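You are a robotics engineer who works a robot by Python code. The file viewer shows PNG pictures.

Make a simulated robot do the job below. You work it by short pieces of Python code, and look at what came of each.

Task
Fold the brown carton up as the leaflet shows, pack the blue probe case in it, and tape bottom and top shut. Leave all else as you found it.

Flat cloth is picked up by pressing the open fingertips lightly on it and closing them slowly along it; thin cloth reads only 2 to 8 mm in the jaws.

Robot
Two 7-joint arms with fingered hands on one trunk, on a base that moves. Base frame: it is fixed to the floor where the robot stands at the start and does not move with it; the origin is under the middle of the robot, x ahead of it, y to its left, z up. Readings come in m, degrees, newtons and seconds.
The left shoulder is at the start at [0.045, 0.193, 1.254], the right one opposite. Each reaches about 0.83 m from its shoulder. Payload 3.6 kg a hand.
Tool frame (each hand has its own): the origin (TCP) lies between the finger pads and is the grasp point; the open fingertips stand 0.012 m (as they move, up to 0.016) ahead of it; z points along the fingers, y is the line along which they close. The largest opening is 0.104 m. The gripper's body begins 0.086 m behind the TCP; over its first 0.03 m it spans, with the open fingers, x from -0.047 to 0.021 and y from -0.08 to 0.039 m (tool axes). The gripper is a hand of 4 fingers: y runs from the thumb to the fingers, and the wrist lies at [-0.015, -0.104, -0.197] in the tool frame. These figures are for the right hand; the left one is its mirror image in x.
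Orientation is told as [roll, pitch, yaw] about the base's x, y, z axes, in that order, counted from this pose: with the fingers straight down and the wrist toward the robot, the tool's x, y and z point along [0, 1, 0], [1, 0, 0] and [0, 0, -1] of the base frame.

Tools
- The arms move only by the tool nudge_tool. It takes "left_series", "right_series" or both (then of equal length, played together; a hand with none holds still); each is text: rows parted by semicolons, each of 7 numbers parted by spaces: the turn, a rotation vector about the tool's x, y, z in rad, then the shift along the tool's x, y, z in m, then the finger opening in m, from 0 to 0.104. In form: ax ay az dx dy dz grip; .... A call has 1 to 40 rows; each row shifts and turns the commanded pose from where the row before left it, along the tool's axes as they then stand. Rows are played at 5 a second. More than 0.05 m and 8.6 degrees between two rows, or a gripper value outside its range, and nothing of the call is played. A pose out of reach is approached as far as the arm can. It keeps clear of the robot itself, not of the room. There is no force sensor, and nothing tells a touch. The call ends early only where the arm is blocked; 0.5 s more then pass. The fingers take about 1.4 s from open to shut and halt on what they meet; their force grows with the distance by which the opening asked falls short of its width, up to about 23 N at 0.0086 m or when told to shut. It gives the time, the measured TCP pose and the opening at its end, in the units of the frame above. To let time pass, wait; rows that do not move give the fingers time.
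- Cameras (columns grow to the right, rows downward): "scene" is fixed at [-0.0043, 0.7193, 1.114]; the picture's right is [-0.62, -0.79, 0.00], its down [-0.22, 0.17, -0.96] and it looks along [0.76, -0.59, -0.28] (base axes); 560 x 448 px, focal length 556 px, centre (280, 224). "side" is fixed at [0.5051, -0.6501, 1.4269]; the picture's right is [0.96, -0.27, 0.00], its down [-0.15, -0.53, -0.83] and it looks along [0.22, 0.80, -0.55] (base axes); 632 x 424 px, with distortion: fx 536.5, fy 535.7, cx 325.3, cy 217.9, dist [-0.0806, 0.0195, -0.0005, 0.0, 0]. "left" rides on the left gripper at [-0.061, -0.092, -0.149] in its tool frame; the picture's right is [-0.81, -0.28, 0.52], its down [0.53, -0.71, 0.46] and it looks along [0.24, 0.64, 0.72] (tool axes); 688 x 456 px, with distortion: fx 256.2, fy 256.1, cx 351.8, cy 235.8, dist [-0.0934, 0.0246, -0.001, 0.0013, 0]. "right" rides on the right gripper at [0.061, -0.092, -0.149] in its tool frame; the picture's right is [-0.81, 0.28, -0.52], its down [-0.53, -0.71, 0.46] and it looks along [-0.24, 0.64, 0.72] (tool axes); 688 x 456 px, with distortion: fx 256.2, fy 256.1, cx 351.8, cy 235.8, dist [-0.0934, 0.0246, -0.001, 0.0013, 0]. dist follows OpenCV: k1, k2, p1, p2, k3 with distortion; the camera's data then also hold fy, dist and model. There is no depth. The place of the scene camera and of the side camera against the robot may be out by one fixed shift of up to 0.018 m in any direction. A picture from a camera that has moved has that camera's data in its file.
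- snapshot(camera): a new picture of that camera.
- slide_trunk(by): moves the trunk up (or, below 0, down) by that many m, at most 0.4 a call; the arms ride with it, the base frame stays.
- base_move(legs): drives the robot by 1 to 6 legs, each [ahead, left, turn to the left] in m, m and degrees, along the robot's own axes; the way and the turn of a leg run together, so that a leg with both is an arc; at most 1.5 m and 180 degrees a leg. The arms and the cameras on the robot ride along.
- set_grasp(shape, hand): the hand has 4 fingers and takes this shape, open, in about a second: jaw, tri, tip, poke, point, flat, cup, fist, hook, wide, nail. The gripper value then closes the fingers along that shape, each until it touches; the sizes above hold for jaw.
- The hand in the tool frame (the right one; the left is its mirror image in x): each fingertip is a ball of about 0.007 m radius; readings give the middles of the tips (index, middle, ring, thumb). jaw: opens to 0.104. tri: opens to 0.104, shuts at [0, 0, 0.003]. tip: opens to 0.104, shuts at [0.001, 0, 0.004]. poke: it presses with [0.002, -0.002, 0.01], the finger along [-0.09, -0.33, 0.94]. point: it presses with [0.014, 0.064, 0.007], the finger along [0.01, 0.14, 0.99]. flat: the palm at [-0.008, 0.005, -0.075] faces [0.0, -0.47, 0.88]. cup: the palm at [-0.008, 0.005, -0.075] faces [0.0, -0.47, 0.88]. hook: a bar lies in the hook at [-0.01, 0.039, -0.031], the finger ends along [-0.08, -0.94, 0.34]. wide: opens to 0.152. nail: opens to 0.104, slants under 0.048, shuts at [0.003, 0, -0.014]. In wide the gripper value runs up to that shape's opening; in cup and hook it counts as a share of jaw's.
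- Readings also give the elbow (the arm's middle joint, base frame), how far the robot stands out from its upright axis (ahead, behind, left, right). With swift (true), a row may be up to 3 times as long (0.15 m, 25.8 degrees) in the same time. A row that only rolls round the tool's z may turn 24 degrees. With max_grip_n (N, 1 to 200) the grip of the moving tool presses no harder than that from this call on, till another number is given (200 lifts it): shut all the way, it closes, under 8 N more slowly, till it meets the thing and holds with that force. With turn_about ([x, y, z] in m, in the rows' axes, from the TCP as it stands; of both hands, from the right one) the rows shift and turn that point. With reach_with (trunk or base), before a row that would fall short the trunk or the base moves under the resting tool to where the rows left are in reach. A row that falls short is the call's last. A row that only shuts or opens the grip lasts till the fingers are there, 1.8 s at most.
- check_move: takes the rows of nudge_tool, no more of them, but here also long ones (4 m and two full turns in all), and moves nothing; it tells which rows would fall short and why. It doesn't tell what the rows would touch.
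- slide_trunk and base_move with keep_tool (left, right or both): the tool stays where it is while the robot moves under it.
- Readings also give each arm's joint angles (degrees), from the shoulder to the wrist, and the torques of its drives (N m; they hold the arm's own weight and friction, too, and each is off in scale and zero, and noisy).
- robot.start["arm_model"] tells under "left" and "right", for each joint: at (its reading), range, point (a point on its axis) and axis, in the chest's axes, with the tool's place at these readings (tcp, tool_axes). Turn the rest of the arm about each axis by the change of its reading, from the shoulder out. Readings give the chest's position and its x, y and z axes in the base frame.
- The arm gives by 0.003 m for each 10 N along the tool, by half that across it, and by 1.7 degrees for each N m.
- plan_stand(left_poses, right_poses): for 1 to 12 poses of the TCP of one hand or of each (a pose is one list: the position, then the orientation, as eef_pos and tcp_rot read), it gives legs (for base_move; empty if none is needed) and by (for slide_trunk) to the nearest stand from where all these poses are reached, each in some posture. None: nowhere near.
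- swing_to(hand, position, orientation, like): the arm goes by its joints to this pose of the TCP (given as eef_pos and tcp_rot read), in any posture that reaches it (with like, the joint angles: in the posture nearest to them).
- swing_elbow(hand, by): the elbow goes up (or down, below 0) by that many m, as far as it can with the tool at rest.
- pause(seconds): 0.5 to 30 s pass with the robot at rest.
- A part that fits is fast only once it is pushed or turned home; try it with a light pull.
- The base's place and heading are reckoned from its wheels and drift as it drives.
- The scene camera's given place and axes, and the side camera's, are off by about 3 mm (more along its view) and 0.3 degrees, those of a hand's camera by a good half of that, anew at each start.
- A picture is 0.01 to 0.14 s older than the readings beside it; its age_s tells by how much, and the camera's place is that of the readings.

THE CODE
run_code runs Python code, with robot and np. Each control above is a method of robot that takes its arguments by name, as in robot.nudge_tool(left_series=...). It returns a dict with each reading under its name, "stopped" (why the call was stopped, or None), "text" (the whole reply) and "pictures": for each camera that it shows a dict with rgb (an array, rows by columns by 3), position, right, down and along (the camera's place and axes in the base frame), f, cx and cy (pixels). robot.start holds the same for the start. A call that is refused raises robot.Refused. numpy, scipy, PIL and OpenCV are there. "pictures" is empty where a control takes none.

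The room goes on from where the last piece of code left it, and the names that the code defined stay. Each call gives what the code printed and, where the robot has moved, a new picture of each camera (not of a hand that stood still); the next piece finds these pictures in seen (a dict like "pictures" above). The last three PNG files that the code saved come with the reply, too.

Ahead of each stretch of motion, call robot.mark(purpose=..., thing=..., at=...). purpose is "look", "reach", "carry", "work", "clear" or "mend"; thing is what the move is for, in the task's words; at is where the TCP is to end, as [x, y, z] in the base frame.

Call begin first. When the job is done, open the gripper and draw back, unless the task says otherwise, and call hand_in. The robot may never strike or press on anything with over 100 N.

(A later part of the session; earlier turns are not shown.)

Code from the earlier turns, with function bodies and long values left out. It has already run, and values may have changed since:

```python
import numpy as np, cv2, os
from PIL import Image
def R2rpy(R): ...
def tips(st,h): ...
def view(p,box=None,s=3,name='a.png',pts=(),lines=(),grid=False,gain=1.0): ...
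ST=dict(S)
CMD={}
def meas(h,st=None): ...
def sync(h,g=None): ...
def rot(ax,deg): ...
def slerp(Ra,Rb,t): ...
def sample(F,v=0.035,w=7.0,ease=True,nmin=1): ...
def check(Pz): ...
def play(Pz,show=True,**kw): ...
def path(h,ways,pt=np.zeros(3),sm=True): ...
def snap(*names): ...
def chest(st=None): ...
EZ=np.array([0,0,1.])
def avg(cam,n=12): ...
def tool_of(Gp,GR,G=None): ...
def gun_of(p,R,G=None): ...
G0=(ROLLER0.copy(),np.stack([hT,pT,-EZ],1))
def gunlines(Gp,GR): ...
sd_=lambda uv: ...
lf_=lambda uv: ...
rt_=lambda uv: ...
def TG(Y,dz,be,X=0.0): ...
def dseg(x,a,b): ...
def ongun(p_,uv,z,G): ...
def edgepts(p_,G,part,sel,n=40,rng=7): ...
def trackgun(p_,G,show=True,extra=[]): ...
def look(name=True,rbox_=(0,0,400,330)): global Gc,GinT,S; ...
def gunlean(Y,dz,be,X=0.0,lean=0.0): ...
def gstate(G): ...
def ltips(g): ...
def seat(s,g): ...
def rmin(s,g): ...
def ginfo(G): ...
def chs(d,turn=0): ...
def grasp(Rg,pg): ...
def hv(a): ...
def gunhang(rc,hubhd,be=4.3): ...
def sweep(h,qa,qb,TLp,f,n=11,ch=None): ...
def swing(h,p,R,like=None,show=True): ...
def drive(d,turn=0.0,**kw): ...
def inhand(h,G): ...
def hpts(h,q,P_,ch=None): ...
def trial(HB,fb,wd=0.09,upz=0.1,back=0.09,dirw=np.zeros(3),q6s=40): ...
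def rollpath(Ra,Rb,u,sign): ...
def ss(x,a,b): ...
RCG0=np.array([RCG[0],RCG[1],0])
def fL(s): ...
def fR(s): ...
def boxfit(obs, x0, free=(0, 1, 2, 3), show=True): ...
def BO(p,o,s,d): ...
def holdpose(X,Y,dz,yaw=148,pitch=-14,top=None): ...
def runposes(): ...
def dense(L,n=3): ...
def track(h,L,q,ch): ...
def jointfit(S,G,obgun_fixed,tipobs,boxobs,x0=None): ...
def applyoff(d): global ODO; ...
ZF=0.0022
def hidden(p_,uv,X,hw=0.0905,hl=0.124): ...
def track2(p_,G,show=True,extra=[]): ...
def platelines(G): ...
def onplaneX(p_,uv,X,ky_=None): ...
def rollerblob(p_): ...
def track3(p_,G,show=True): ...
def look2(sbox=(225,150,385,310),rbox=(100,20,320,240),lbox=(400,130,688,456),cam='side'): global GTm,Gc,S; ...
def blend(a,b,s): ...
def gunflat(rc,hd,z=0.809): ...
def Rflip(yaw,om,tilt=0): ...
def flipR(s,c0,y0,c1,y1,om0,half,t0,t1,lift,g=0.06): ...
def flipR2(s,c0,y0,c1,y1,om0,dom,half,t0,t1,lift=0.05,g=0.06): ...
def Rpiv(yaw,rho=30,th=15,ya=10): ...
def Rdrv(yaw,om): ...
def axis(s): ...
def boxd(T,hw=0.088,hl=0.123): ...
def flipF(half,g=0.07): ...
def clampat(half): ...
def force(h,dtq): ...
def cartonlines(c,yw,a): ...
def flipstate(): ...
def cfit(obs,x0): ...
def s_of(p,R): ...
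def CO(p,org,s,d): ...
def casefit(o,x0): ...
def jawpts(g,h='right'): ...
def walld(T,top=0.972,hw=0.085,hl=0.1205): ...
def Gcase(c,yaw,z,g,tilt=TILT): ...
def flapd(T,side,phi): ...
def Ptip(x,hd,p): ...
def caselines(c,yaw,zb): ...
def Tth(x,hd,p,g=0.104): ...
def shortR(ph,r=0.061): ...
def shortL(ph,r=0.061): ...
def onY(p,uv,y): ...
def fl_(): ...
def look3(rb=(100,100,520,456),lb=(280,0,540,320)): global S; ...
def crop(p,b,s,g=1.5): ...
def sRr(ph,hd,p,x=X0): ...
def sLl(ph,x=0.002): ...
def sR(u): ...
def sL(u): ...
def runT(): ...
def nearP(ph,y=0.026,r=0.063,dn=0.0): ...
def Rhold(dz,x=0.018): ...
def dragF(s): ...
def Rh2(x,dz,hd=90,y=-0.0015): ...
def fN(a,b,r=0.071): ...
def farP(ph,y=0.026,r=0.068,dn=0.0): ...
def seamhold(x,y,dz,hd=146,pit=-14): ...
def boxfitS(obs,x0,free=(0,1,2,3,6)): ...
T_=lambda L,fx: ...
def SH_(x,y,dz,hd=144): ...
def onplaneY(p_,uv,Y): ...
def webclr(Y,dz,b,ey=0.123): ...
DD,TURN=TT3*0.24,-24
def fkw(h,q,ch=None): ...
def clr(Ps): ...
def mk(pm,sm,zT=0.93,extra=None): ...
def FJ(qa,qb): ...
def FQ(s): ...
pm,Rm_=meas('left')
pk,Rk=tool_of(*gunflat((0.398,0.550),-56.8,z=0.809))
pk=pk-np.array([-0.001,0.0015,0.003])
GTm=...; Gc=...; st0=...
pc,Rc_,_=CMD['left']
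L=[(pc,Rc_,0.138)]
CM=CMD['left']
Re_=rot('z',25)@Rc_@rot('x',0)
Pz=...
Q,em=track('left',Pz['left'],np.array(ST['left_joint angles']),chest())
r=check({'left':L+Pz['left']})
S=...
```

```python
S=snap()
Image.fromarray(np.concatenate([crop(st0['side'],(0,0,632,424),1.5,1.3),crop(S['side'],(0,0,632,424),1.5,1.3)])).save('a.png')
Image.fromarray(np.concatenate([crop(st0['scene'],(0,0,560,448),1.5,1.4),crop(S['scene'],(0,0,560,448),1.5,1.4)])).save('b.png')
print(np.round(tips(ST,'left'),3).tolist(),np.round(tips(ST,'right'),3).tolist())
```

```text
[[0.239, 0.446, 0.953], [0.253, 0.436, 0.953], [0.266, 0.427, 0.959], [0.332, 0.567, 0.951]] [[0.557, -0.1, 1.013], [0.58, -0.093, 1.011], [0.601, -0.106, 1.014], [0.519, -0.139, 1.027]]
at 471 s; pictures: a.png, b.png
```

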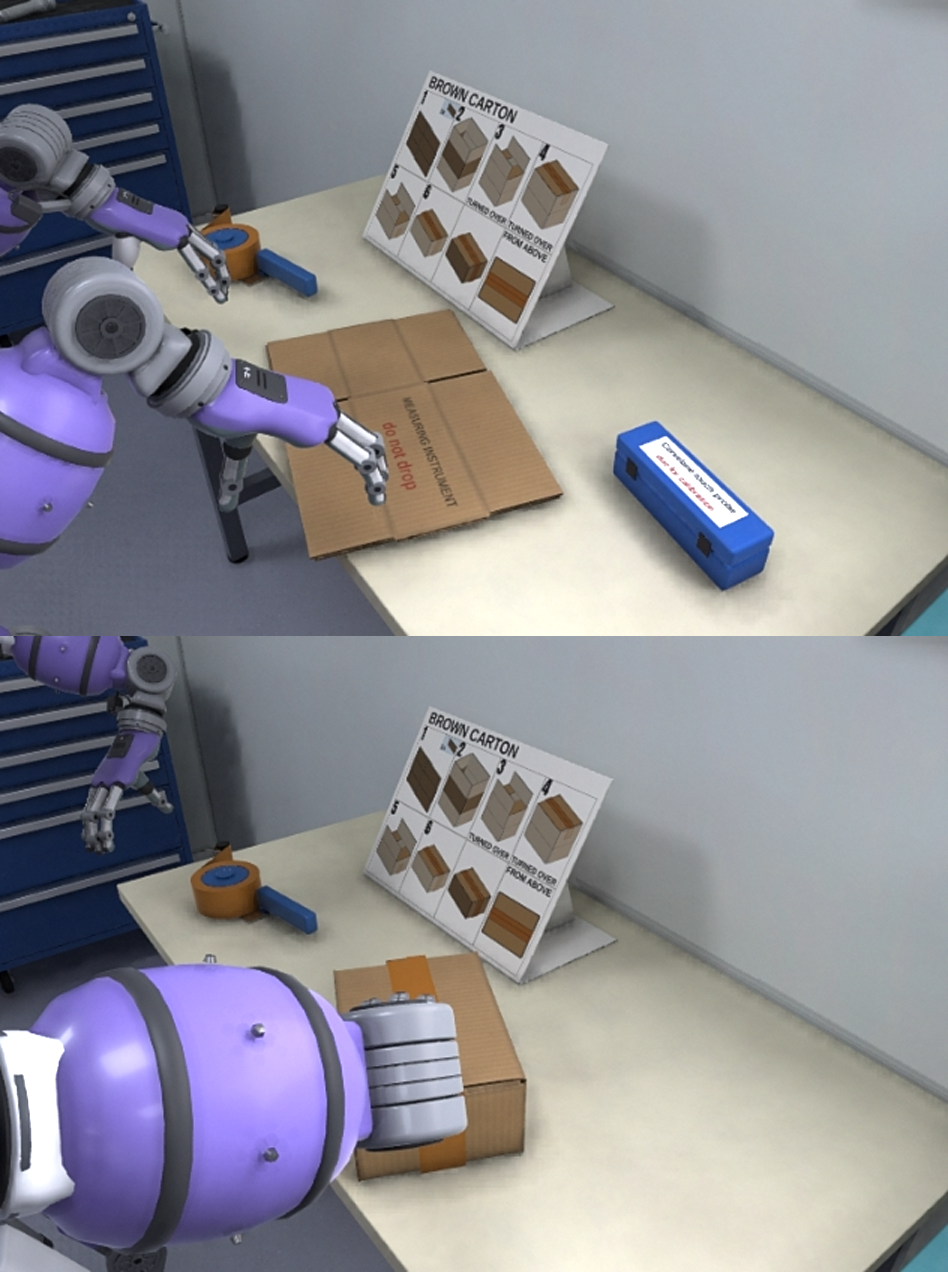

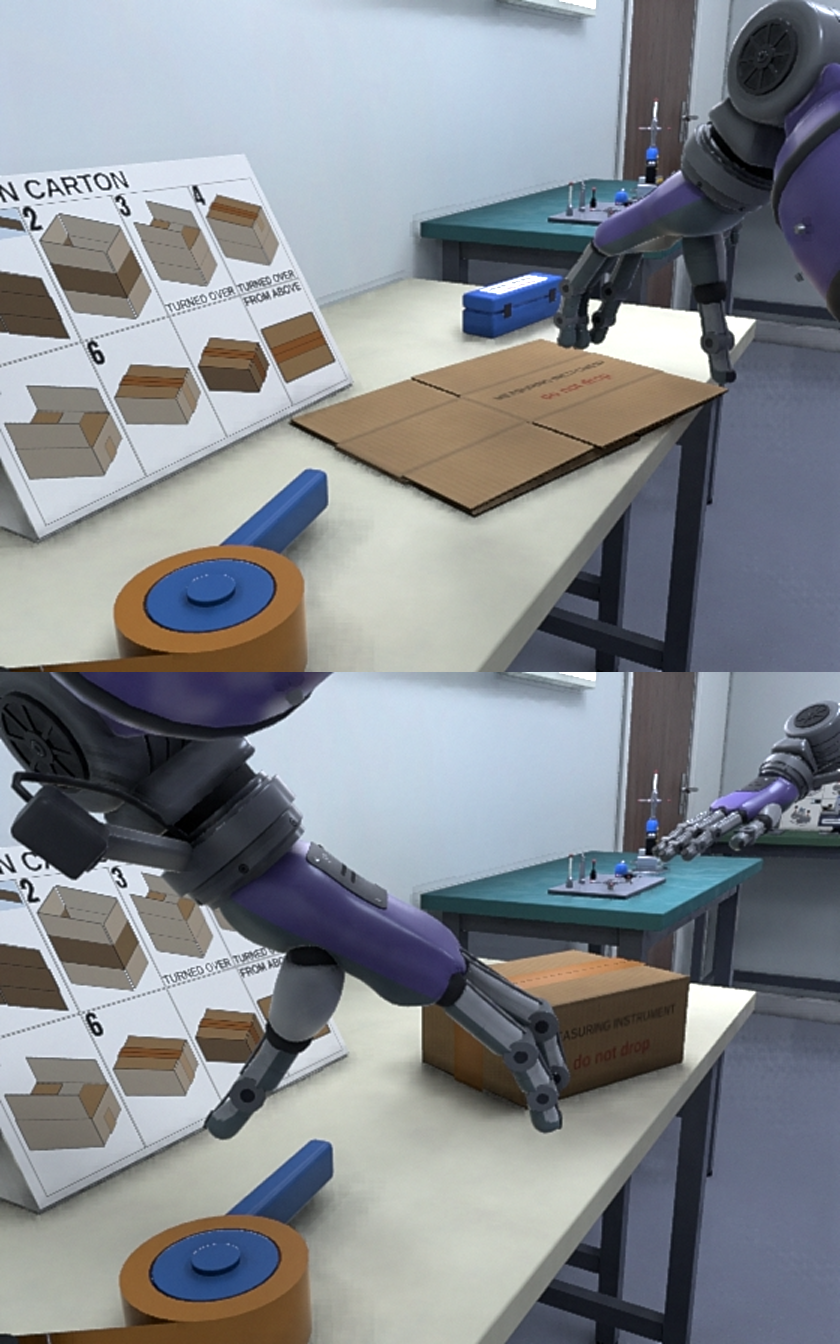

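Request:
hand_in()

```text
Handed in.
```

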